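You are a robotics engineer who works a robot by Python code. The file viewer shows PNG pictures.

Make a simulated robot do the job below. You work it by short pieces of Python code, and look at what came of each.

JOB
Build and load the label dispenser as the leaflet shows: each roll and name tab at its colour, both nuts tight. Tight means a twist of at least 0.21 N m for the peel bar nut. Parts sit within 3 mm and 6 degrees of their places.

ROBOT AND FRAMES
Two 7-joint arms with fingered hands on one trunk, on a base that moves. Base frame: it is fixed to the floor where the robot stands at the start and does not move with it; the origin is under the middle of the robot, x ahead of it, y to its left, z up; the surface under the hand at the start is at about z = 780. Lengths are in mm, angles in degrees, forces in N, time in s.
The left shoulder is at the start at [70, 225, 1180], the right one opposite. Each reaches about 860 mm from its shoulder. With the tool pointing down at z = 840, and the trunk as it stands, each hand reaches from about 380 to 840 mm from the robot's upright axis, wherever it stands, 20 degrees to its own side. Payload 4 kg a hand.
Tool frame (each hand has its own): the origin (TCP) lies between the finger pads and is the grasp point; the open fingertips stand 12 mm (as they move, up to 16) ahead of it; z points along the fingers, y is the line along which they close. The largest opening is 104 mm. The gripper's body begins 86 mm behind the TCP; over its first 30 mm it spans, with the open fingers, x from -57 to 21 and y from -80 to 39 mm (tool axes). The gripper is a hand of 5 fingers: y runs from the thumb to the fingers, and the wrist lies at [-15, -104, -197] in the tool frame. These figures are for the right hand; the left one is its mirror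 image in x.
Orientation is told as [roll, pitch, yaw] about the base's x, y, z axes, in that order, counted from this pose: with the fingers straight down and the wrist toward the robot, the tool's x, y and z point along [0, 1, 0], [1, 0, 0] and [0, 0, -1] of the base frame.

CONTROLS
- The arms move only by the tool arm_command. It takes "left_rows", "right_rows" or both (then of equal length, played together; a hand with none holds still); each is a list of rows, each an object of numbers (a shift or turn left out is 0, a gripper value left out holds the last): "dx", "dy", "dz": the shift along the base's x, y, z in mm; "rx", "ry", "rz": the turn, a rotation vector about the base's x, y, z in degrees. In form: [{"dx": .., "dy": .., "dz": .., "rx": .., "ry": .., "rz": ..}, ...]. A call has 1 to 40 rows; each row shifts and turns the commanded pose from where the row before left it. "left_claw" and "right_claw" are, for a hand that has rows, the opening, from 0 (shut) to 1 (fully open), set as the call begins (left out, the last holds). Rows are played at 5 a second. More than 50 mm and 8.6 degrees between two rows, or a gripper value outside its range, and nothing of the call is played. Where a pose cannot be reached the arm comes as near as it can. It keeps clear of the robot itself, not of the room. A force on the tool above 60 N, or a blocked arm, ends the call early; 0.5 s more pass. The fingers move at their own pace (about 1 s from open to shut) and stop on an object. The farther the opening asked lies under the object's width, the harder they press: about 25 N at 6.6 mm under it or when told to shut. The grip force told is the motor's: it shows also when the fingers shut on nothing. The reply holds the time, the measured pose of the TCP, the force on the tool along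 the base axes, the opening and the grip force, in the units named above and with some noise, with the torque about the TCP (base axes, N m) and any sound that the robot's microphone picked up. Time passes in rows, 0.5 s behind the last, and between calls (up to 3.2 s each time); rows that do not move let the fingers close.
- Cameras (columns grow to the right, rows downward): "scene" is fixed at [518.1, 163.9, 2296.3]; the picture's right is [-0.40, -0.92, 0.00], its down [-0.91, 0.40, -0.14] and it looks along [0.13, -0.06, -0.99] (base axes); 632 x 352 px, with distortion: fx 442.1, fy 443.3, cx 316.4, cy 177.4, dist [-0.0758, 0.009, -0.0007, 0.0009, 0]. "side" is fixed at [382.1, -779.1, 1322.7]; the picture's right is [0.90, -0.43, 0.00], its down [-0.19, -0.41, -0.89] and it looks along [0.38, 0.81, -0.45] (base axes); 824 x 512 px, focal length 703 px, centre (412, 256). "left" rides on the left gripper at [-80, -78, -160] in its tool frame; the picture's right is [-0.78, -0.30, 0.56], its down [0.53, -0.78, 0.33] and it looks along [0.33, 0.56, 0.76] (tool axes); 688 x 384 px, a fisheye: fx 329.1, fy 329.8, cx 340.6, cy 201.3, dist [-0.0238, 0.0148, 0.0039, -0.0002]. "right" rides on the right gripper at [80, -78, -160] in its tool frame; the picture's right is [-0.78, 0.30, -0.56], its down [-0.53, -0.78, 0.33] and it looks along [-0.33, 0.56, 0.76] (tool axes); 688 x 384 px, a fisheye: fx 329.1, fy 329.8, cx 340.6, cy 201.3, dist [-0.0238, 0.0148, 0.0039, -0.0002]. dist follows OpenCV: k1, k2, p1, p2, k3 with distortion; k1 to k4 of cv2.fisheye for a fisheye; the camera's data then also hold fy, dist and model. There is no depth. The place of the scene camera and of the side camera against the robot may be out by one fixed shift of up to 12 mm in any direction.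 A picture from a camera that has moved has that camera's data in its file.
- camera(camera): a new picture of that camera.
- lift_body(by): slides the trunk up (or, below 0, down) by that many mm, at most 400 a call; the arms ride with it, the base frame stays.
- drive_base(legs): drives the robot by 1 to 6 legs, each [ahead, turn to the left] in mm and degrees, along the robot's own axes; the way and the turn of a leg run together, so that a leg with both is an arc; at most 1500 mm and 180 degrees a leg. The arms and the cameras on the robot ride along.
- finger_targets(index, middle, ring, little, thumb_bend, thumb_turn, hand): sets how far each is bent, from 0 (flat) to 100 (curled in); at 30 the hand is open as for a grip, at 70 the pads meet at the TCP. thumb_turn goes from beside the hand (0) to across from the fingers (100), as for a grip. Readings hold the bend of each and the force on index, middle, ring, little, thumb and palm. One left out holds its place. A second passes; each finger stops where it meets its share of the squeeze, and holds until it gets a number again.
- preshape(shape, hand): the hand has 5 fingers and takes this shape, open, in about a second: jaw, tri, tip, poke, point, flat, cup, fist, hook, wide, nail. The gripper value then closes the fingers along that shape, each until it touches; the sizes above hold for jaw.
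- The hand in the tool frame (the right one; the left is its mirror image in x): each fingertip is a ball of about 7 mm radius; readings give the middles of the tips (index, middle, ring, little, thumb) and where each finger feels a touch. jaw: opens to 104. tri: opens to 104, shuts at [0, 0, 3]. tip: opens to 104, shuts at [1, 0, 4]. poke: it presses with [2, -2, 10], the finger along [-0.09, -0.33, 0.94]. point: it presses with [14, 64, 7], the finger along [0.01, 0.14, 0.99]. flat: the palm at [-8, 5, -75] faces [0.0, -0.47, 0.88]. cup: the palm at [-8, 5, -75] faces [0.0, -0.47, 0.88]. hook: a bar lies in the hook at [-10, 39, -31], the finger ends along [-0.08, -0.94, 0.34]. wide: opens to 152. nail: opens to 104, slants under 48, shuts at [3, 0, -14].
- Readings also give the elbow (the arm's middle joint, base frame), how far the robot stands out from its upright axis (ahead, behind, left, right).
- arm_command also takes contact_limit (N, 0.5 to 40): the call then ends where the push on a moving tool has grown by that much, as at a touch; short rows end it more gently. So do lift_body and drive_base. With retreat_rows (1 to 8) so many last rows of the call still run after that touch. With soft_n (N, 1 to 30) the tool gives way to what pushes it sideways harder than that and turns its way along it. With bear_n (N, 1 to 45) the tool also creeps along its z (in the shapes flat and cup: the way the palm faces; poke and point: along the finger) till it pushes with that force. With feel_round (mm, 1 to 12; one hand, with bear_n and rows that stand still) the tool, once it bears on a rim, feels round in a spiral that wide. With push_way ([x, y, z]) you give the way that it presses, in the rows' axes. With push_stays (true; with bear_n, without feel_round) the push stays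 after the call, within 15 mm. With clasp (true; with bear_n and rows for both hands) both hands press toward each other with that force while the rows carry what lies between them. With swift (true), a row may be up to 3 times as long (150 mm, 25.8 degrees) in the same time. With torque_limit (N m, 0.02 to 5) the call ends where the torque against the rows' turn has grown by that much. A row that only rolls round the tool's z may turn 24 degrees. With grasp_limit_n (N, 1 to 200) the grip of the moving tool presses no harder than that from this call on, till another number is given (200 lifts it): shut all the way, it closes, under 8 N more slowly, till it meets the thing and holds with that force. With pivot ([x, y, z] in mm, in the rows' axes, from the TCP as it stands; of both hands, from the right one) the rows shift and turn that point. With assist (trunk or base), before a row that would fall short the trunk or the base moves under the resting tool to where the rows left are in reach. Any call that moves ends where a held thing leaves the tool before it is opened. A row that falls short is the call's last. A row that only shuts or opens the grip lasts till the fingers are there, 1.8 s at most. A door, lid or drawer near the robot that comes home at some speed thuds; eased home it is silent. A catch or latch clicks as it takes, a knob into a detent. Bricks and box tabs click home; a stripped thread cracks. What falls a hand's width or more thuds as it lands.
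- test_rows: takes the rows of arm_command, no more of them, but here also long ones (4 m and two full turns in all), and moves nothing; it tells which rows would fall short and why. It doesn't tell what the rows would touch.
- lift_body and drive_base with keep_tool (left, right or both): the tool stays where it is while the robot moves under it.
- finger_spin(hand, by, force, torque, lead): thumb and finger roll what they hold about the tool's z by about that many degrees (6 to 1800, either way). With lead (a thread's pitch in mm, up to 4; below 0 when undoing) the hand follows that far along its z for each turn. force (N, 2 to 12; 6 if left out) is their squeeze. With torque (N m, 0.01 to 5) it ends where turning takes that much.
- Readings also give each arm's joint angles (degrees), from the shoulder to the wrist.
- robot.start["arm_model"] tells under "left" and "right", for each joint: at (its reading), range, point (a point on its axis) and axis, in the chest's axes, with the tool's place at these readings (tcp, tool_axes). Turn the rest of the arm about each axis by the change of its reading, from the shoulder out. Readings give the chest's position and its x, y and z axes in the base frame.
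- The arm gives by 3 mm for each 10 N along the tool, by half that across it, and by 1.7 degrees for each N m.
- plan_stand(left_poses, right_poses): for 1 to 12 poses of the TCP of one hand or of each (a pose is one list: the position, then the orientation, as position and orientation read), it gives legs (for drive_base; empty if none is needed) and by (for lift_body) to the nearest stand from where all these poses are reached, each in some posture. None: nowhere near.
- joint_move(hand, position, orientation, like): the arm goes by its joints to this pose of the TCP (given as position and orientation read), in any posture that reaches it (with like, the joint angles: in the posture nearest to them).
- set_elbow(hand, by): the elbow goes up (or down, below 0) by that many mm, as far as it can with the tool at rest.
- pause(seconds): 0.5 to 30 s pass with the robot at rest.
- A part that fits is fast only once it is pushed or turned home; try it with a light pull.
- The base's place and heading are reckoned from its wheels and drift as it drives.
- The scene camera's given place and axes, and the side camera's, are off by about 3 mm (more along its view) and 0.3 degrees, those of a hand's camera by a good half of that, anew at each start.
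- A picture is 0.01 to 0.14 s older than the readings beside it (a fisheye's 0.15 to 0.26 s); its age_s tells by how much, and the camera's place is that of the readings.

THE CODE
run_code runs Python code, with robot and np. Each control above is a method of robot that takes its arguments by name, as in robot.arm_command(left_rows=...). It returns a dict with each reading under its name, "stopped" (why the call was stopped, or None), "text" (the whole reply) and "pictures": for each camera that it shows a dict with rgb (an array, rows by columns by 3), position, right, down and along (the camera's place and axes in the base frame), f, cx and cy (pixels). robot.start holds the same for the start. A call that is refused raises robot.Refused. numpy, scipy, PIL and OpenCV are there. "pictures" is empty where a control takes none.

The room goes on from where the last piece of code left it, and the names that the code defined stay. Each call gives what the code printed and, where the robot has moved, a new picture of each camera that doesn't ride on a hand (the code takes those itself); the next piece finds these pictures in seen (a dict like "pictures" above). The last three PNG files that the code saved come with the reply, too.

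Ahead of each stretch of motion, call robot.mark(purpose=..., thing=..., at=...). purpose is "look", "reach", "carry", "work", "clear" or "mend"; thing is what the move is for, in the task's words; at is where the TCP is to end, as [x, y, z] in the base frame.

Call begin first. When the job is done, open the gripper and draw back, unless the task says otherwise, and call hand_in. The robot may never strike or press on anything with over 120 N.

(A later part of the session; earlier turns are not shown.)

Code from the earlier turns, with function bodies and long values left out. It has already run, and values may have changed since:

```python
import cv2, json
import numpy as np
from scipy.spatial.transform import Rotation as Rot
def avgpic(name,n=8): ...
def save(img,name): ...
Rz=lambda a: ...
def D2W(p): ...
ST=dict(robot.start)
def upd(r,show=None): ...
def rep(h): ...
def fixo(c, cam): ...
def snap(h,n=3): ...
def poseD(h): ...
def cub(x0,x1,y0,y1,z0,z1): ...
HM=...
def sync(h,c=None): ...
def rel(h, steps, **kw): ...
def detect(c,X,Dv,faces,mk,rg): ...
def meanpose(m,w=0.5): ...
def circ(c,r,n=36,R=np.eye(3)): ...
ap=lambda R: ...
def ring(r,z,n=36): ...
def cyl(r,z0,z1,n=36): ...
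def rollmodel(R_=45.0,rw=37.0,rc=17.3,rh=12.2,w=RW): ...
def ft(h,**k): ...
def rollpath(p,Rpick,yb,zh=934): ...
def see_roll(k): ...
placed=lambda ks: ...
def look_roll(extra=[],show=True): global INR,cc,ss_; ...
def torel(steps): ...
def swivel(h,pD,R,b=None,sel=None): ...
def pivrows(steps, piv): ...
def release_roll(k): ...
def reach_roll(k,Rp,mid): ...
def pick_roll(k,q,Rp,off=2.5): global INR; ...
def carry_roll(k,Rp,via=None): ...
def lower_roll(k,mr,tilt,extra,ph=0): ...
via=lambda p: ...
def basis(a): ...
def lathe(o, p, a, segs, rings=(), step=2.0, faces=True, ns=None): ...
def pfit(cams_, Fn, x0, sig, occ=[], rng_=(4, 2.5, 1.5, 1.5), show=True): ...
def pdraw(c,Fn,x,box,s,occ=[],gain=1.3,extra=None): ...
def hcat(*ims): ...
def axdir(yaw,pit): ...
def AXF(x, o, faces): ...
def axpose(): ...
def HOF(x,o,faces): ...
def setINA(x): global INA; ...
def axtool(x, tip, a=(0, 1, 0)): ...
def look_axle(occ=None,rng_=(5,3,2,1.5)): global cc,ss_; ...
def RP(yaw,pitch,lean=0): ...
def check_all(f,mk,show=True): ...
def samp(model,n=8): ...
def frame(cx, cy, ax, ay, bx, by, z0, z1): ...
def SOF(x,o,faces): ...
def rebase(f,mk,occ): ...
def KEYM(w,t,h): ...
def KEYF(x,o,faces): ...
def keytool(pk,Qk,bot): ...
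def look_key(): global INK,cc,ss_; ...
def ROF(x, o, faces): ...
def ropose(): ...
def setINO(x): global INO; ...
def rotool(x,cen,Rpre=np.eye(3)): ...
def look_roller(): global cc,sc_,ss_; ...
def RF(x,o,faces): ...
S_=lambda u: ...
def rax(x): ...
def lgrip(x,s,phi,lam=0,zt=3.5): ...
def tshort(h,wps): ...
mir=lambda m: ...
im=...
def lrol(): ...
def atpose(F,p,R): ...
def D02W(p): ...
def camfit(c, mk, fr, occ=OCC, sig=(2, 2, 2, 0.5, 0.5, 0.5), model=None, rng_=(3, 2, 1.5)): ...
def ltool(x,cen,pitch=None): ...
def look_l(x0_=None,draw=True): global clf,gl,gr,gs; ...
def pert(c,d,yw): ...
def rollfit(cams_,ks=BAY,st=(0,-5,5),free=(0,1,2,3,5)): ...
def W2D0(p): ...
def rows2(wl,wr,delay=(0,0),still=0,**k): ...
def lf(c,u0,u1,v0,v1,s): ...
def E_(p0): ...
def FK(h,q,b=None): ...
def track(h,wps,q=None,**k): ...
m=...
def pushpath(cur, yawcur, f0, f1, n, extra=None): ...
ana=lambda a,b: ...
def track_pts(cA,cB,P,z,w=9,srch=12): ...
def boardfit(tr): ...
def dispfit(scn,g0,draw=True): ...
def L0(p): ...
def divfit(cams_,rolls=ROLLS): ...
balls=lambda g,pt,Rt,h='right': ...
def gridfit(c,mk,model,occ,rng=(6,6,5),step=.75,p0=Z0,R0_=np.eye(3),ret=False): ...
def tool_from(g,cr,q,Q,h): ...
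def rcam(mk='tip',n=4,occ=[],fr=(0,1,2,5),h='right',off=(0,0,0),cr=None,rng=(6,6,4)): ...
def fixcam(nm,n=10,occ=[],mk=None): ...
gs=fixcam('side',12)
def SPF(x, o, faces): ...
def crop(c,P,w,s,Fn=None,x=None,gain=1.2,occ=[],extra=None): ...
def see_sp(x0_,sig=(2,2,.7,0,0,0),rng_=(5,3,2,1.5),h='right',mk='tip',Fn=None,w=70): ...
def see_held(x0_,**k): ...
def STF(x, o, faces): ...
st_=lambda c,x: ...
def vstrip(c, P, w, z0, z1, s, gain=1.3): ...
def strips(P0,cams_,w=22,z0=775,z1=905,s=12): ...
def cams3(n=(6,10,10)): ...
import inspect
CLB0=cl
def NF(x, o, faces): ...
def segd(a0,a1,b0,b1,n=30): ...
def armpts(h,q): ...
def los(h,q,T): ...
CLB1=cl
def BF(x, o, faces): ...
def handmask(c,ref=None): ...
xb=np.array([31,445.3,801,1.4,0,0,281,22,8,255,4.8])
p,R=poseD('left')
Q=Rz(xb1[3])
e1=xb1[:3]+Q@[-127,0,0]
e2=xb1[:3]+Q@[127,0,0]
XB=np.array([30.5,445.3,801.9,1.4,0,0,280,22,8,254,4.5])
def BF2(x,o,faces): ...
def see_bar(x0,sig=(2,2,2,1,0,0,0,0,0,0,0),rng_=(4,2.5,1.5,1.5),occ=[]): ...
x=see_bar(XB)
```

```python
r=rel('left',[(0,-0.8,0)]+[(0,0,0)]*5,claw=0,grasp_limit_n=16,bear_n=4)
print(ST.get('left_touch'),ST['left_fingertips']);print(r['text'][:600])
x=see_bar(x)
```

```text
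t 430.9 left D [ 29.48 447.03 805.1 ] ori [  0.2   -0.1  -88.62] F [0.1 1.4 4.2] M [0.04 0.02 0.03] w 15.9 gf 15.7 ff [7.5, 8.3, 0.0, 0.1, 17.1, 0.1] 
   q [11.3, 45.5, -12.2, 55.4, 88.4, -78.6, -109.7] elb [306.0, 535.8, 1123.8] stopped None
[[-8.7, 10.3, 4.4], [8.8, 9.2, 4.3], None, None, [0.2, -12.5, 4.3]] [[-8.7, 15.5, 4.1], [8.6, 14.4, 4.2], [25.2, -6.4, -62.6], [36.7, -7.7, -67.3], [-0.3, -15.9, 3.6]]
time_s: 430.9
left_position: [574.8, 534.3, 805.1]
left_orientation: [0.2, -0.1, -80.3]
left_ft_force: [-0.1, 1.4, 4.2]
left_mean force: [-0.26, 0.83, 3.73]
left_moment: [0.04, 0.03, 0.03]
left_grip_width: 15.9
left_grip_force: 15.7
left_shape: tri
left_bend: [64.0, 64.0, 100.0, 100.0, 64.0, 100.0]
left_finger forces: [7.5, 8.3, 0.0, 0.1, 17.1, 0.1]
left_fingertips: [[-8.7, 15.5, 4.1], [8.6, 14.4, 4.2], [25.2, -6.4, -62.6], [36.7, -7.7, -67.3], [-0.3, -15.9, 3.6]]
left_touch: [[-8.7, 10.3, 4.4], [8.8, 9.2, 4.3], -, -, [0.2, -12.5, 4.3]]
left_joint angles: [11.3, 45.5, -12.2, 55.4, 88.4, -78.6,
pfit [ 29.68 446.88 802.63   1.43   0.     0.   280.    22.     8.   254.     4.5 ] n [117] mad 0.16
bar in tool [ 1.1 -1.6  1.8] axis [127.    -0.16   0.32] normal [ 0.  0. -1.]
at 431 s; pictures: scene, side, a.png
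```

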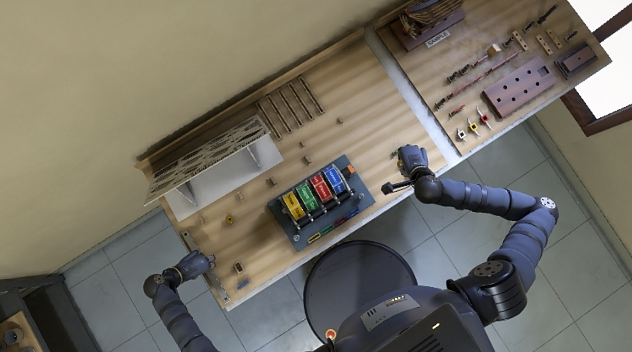

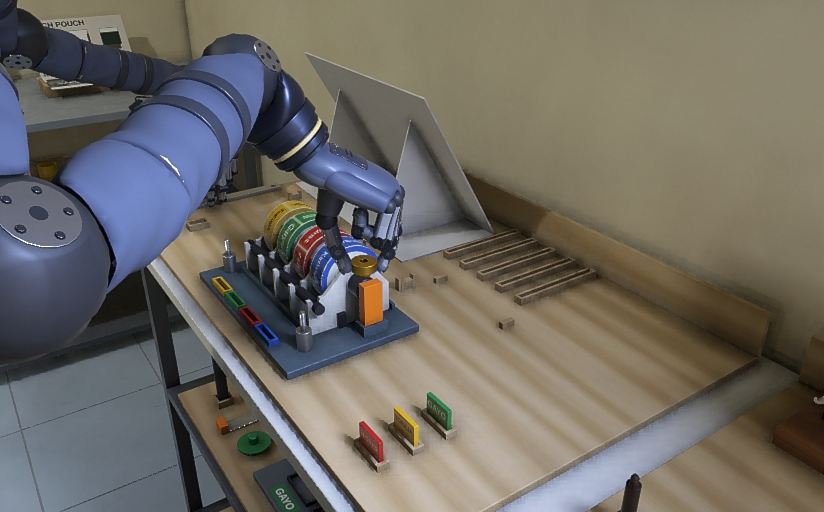

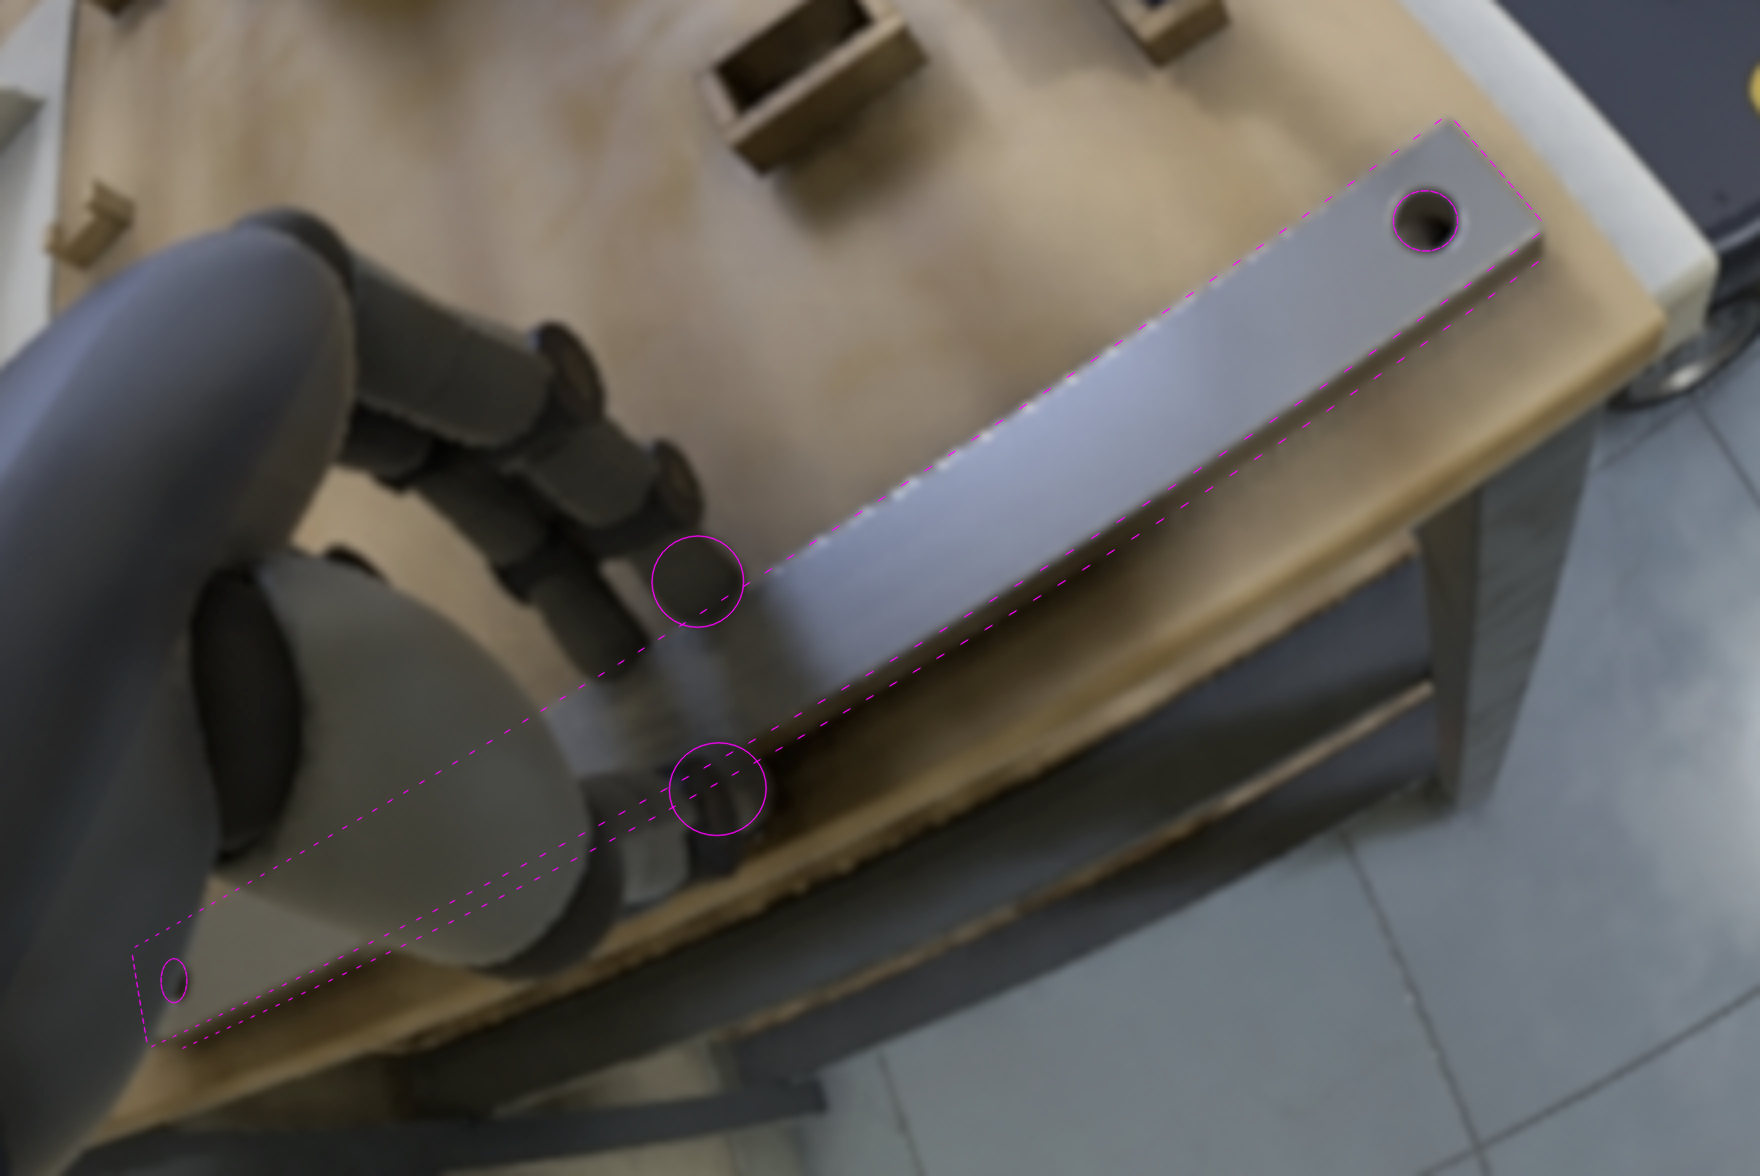

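```python
robot.mark(purpose="carry",thing="peel bar onto both studs",at=[float(a) for a in D2W([-55,8.6,850])])
r=rel('left',[(0,0,4),(0,0,7),(0,0,8),(0,0,6),(0,0,0),(0,0,0)])
print(ST.get('left_touch'),ST['left_fingertips'],ST.get('left_mean force'))
x0_=x.copy();x0_[2]+=24
x=see_bar(x0_,sig=(2,2,2,1,0,1,0,0,0,0,0))
```

```text
t 432.2 left D [ 28.05 446.23 827.9 ] ori [  0.1   -0.3  -88.72] F [-0.47  0.27 -1.7 ] M [-0.   -0.02  0.  ] w 12.2 gf 16.4 ff [0.2, 8.4, 0.1, 0.0, 8.3, 0.1] 
   q [8.9, 48.0, -10.6, 61.5, 89.6, -79.7, -105.6] elb [296.6, 545.3, 1128.5] stopped None
[None, [5.3, 12.9, 12.3], None, None, [5.0, -8.2, 7.6]] [[-7.5, 4.4, 1.4], [8.6, 14.7, 5.1], [24.8, -3.7, -64.7], [35.6, -5.5, -71.3], [-1.2, -6.6, -0.1]] [0.13, 0.14, -1.8]
pfit [ 31.99 446.96 826.1    1.17   0.    -0.1  280.    22.     8.   254.     4.5 ] n [34] mad 0.33
bar in tool [ 3.8 -1.   2.3] axis [127.     0.33  -0.08] normal [-0.    0.01 -1.  ]
at 432 s; pictures: scene, side, a.png
```

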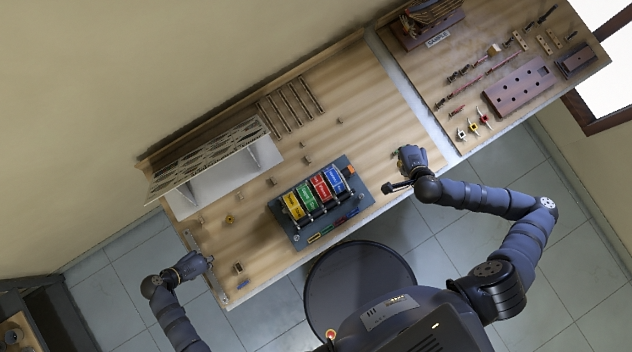

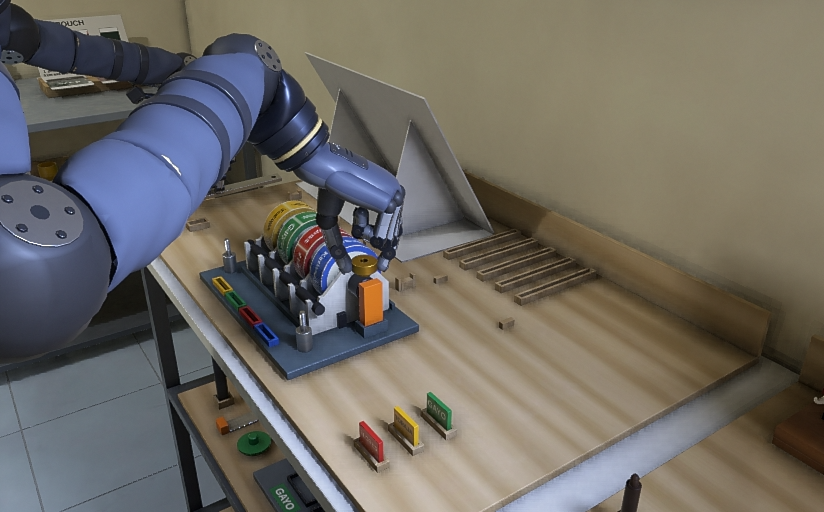

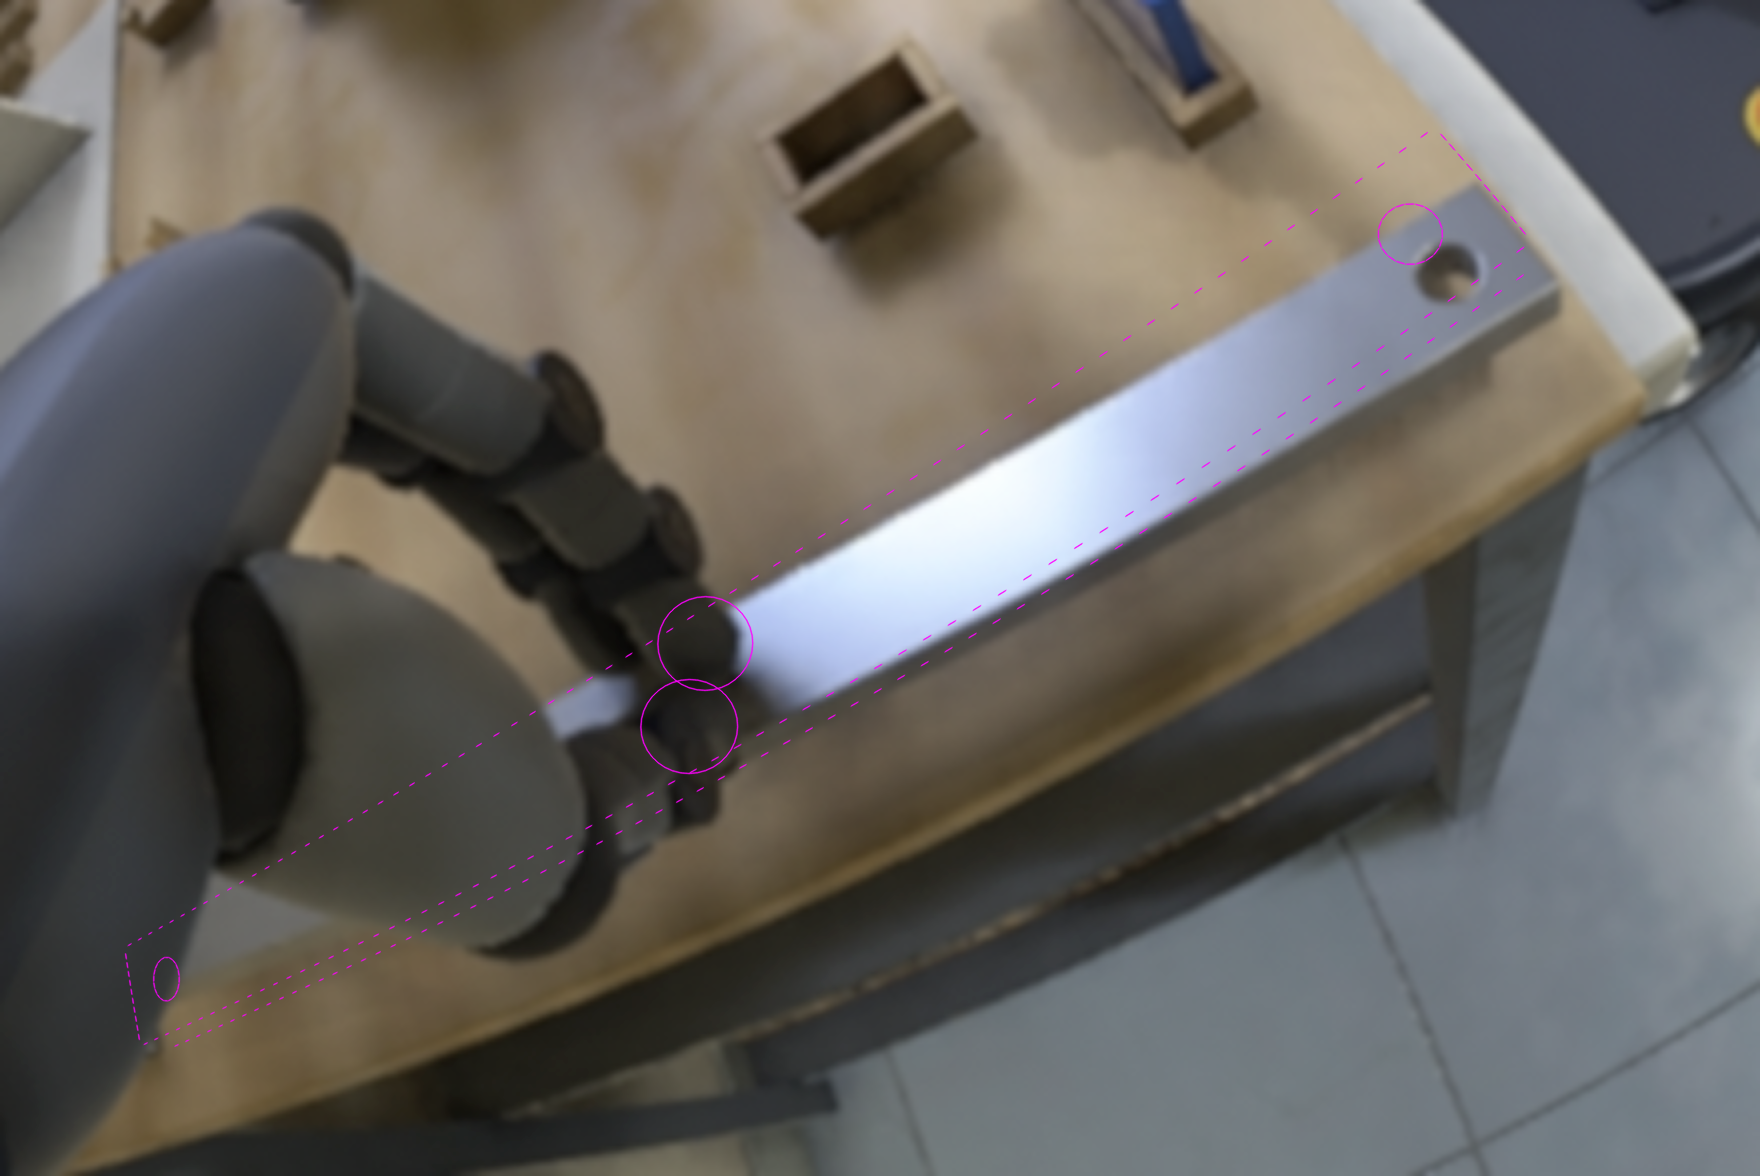

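```python
c=see_bar.c;p,R=poseD('left')
x0_=np.array([30,449,819,-3,-13,0,280,22,8,254,4.5])
best_=None
for yaw in(-4,-2):
  for z in(817,821):
    for ti in(-1.5,0,1.5):
        x0_[[2,3,5]]=z,yaw,ti
        try: x=pfit([(c,HM['lbar'],1)],BF2,x0_,(4,4,4,3,8,3,0,0,0,0,0),rng_=(8,5,3,1.5),show=False)
        except Exception as e: continue
        s_=np.sum(abs(pfit.res)<.3)
        if best_ is None or s_>best_[0]: best_=(s_,x)
x=best_[1];print(best_,R.T@(x[:3]-p))
save(pdraw(c,BF,x,(180,90,620,384),4,gain=1.1),'a.png')
```

```text
(np.int64(98), array([ 29.26, 444.41, 821.19,  -2.05,  10.74,  -1.24, 280.  ,  22.  ,   8.  , 254.  ,   4.5 ])) [0.98 1.49 7.27]
at 432 s; pictures: a.png
```

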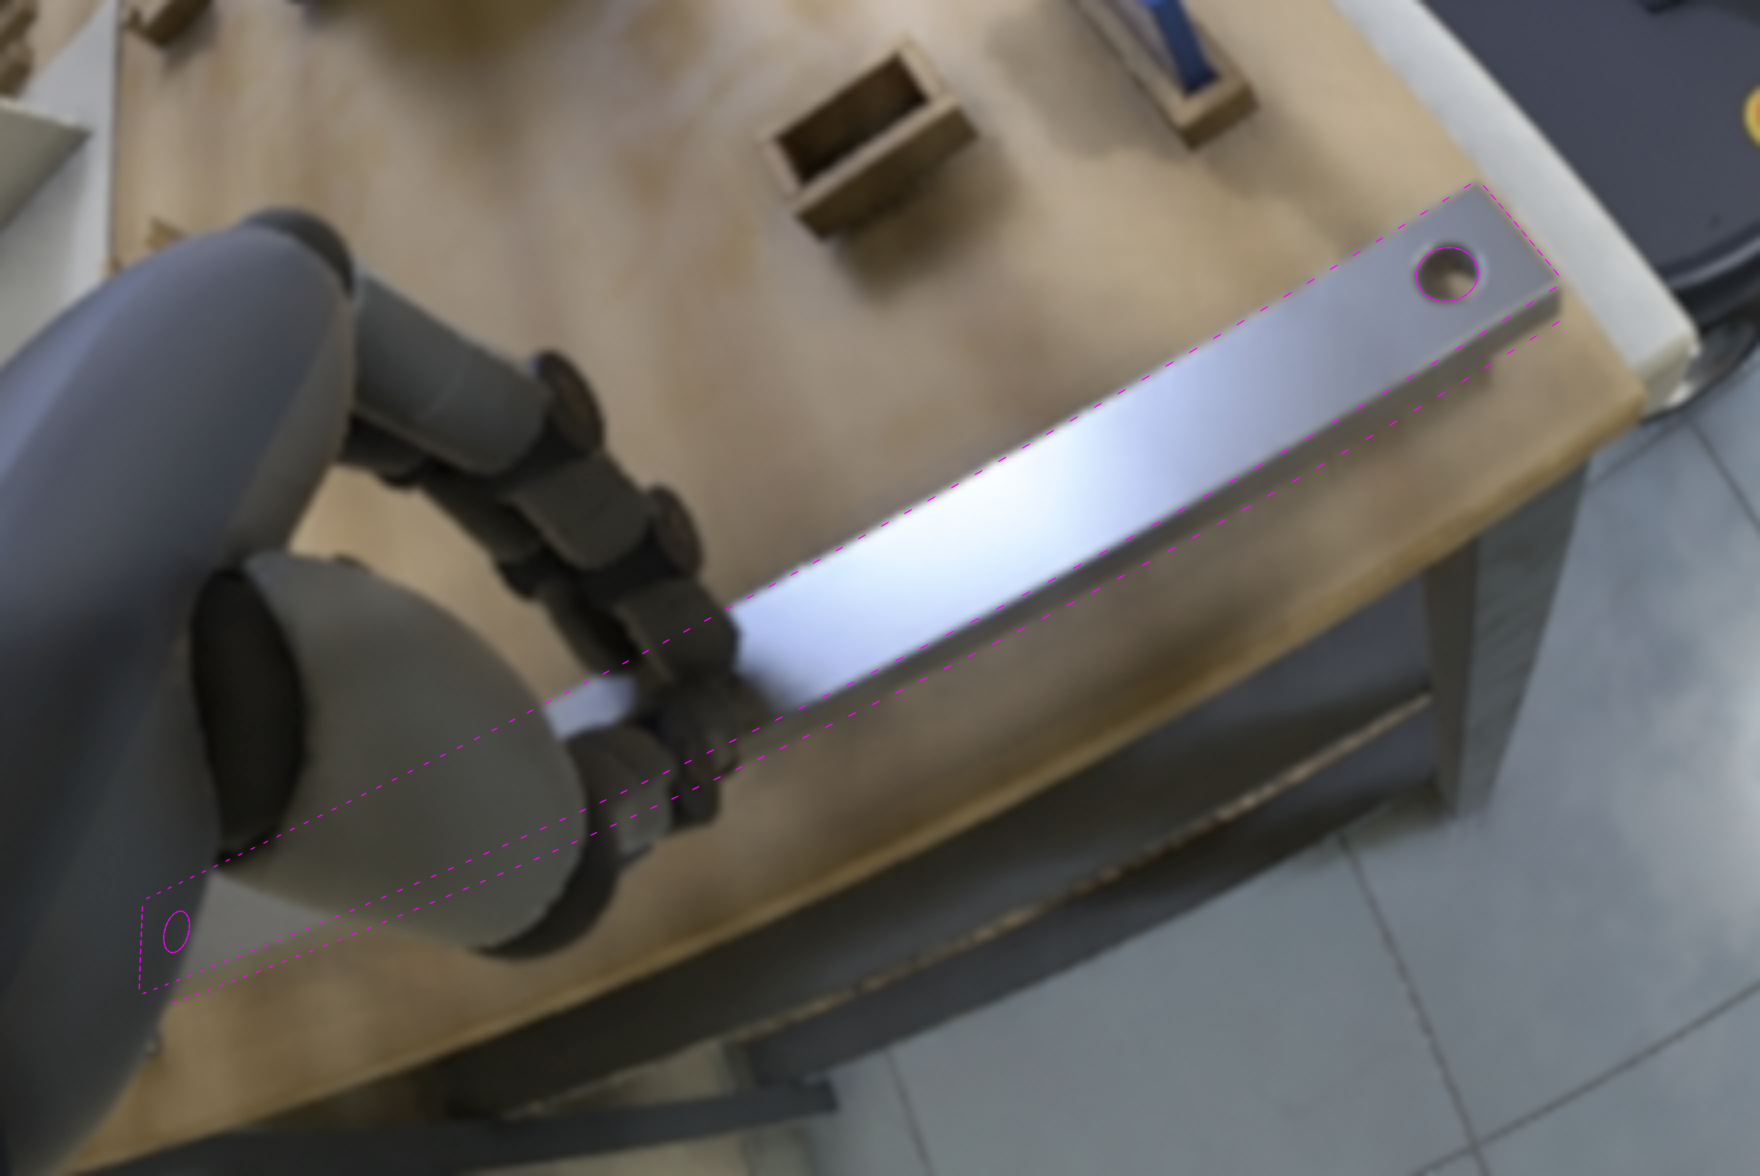

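```python
robot.mark(purpose="mend",thing="peel bar: set it back and grip it anew with the nails",at=[float(a) for a in D2W([29,442,808])])
r=rel('left',[(0,-2,-5),(0,-2,-5),(0,0,-4),(0,0,-3),(0,0,-2)],contact_limit=2.5)
print(ST.get('left_touch'),ST['left_fingertips'])
x0_=x.copy();x0_[1]-=4;x0_[2]=803;x0_[4]=5;x0_[5]=0
x=see_bar(x0_,sig=(2,2,2,1,8,1,0,0,0,0,0),rng_=(6,4,2,1.5))
```

```text
t 434.0 left D [ 29.66 442.76 811.5 ] ori [  0.1   -0.3  -88.72] F [ 0.7  -0.71 -0.1 ] M [-0.01 -0.01  0.02] w 12.2 gf 16.0 ff [0.0, 8.1, 0.0, 0.1, 9.1, 0.1] 
   q [10.3, 46.0, -11.6, 58.0, 88.5, -78.8, -107.7] elb [302.4, 534.9, 1125.0] stopped stopped in row 5 (left hand): the force on the tool changed by as much as was asked; the commanded pose now lies on the row's line, as far along as the tool got
[None, [4.3, 13.3, 11.5], None, None, [3.9, -8.2, 8.1]] [[-7.5, 4.4, 1.4], [8.6, 14.7, 5.1], [24.8, -3.7, -64.7], [35.6, -5.5, -71.3], [-0.7, -6.6, 1.6]]
pfit [ 30.28 439.92 803.12  -1.33   9.05  -0.   280.    22.     8.   254.     4.5 ] n [115] mad 0.13
bar in tool [0.2 1.6 7.9] axis [126.85   6.15   0.38] normal [-0.01  0.16 -0.99]
at 434 s; pictures: scene, side, a.png
```

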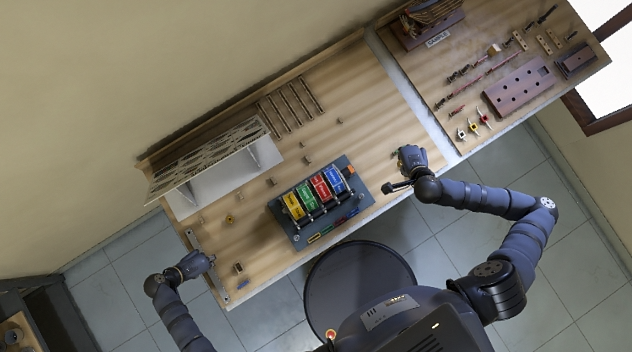

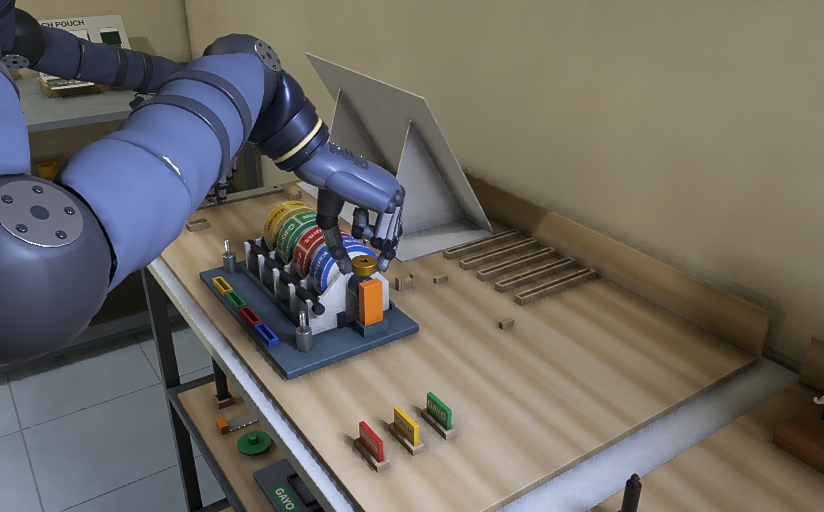

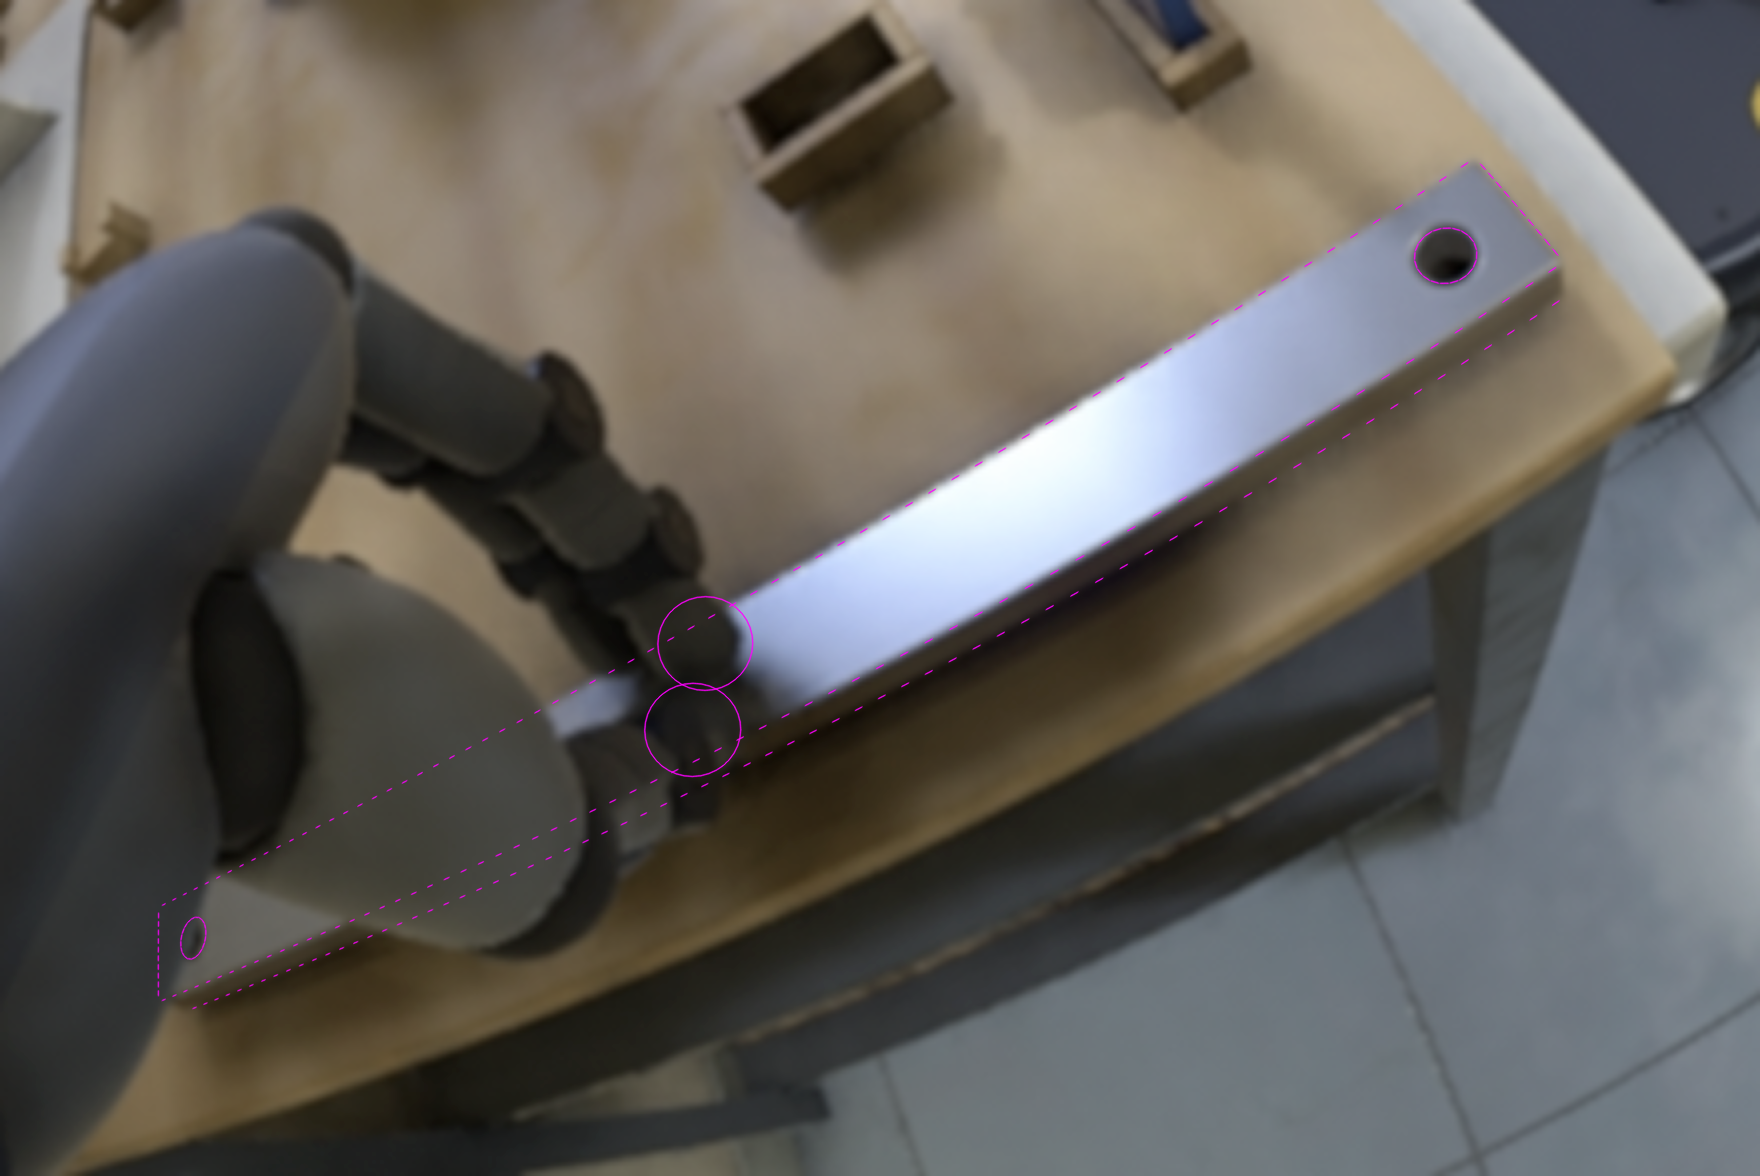

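```python
r=rel('left',[(0,0,0),(0,0,2),(0,0,4)],claw=0.36)
r=upd(robot.preshape(shape='nail',hand='left'),'left');print(ST['left_fingertips'])
x0_=x.copy();x0_[2]=802.3;x0_[4]=0;x0_[5]=0
x=see_bar(x0_,sig=(3,3,2,1,0,0,0,0,0,0,0),rng_=(6,4,2,1.5))
```

```text
t 435.7 left D [ 28.06 442.18 815.5 ] ori [  0.1   -0.2  -88.72] F [-0.37  0.26 -1.1 ] M [ 0.01 -0.02  0.04] w 36.9 gf 0.1 ff [0.1, 0.0, 0.1, 0.0, 0.1, 0.0] 
   q [9.8, 46.5, -11.3, 59.1, 88.7, -79.0, -107.1] elb [298.0, 535.8, 1123.2] stopped None
t 436.6 left D [ 28.34 442.04 815.6 ] ori [  0.1   -0.3  -88.72] F [-0.25  0.34  0.6 ] M [0.   0.02 0.01] w 89.8 gf 0.1 ff [0.1, 0.1, 0.1, 0.0, 0.0, 0.0] 
   q [9.9, 46.5, -11.3, 59.1, 88.7, -79.0, -107.1] elb [298.0, 535.8, 1123.2] stopped None
[[0.1, 58.0, 2.1], [8.8, -4.7, -42.5], [24.6, -7.4, -55.0], [36.3, -8.5, -61.4], [-0.8, -58.4, 2.0]]
pfit [ 29.44 441.96 801.79  -0.22   0.     0.   280.    22.     8.   254.     4.5 ] n [142] mad 0.17
bar in tool [ 0.5  0.1 13.5] axis [126.95   3.5    0.38] normal [ 0.    0.01 -1.  ]
at 437 s; pictures: scene, side, a.png
```

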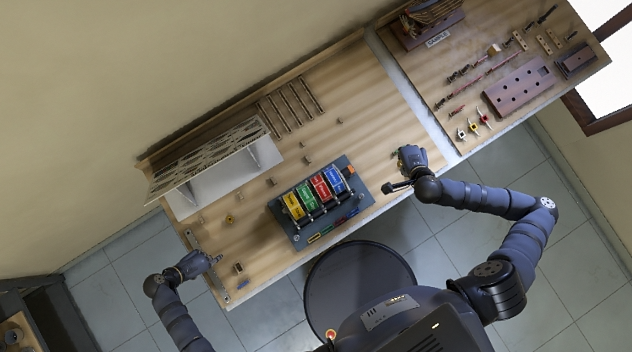

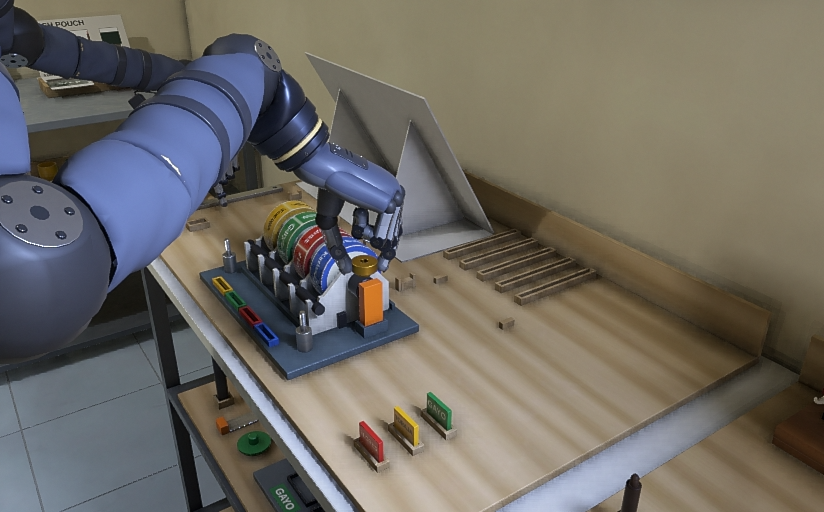

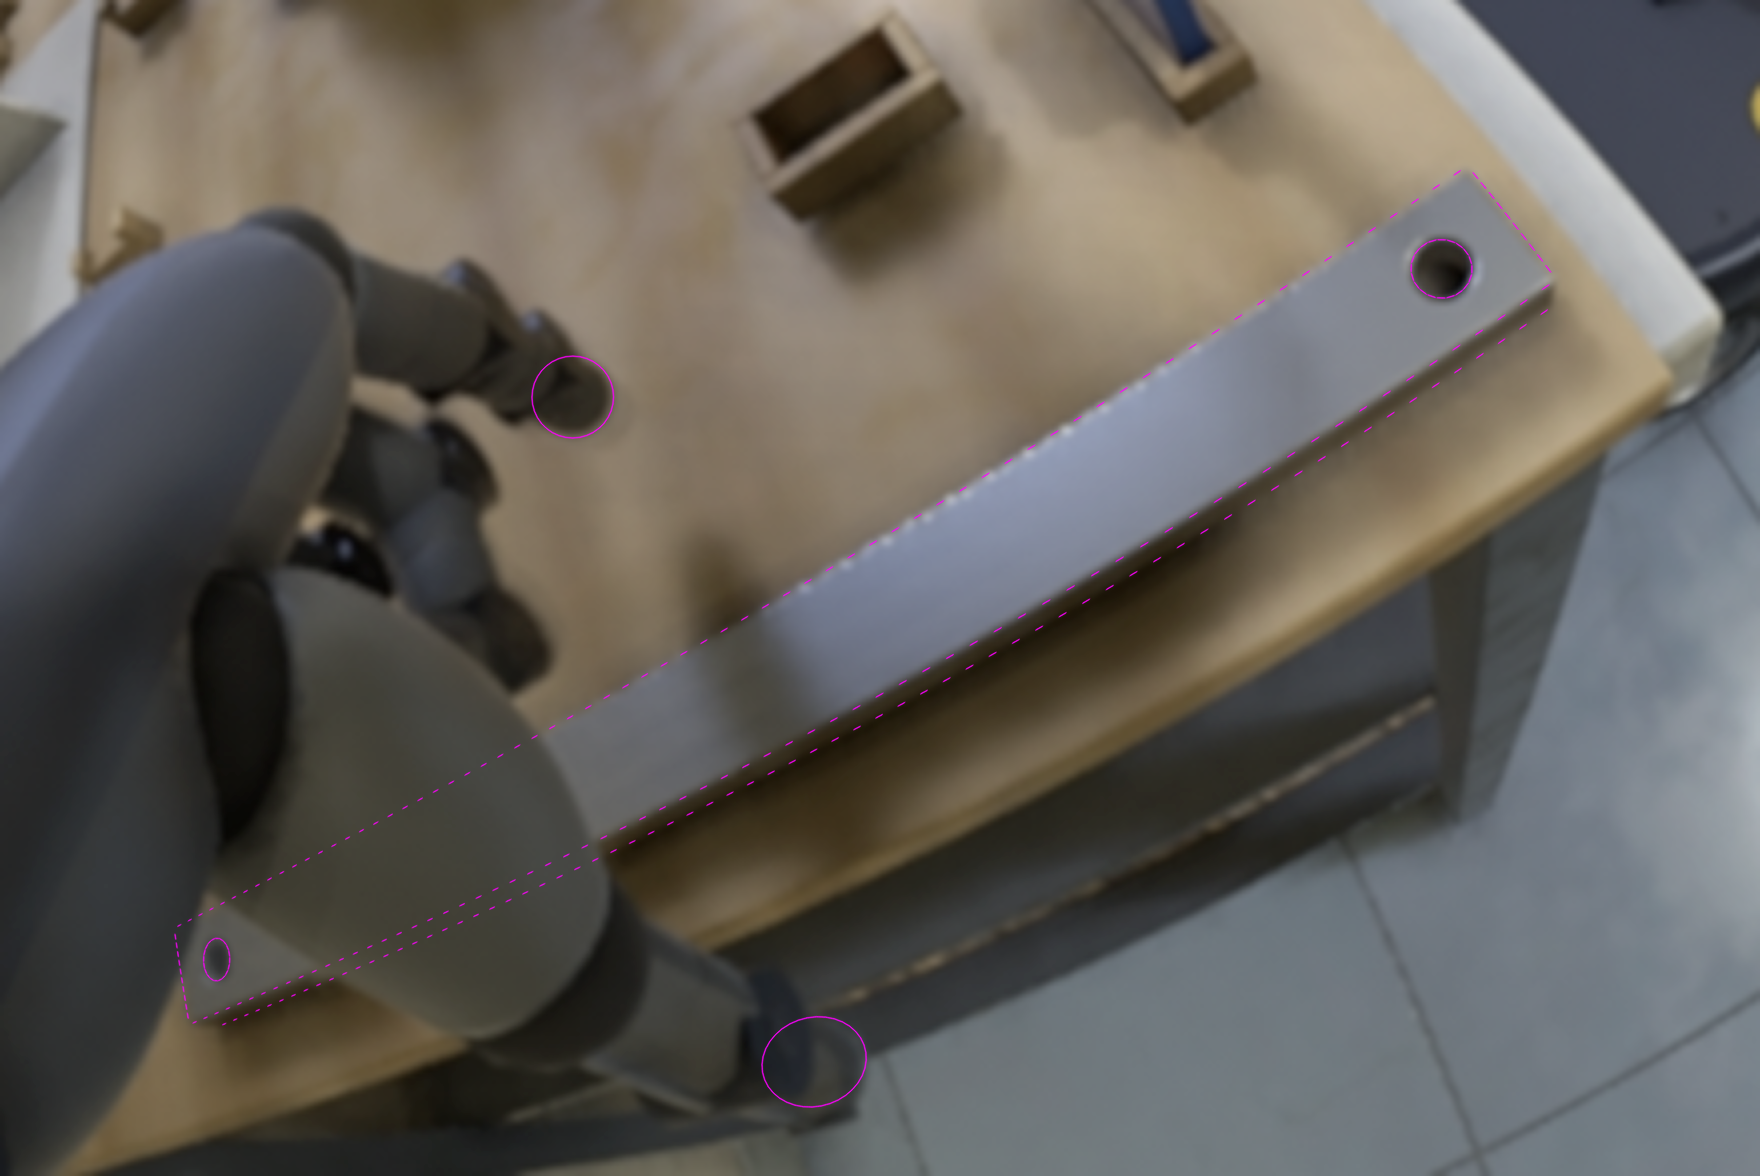

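```python
r=rel('left',[(1,0,0,0,0,-0.8),(1,0,0,0,0,-0.75),(0,0,0),(0,0,0),(0,0,0)],claw=0.31)
print(ST['left_fingertips'])
x=see_bar(x,sig=(3,3,2,1,0,0,0,0,0,0,0),rng_=(4,2,1.5))
sd=dict(gs);sd['rgb']=avgpic('side',6)['rgb'];save(crop(sd,[29,442,815],40,12),'b.png')
```

```text
t 440.8 left D [ 31.65 442.57 814.8 ] ori [  0.1   -0.3  -90.22] F [ 0.68 -0.2  -0.9 ] M [ 0.04  0.04 -0.02] w 34.3 gf 1.6 ff [0.0, 0.0, 0.0, 0.0, 0.0, 0.1] 
   q [11.4, 46.1, -12.2, 57.6, 88.2, -80.0, -108.6] elb [307.3, 536.9, 1125.3] stopped None
[[-2.3, 24.5, -12.8], [9.1, -3.7, -47.1], [24.6, -7.4, -55.0], [36.3, -8.5, -61.4], [-1.3, -25.2, -14.9]]
pfit [ 29.88 441.42 802.65  -0.2    0.     0.   280.    22.     8.   254.     4.5 ] n [145] mad 0.14
bar in tool [-2.2  0.  13.3] axis [127.     0.18   0.21] normal [ 0.    0.01 -1.  ]
at 441 s; pictures: scene, side, a.png, b.png
```

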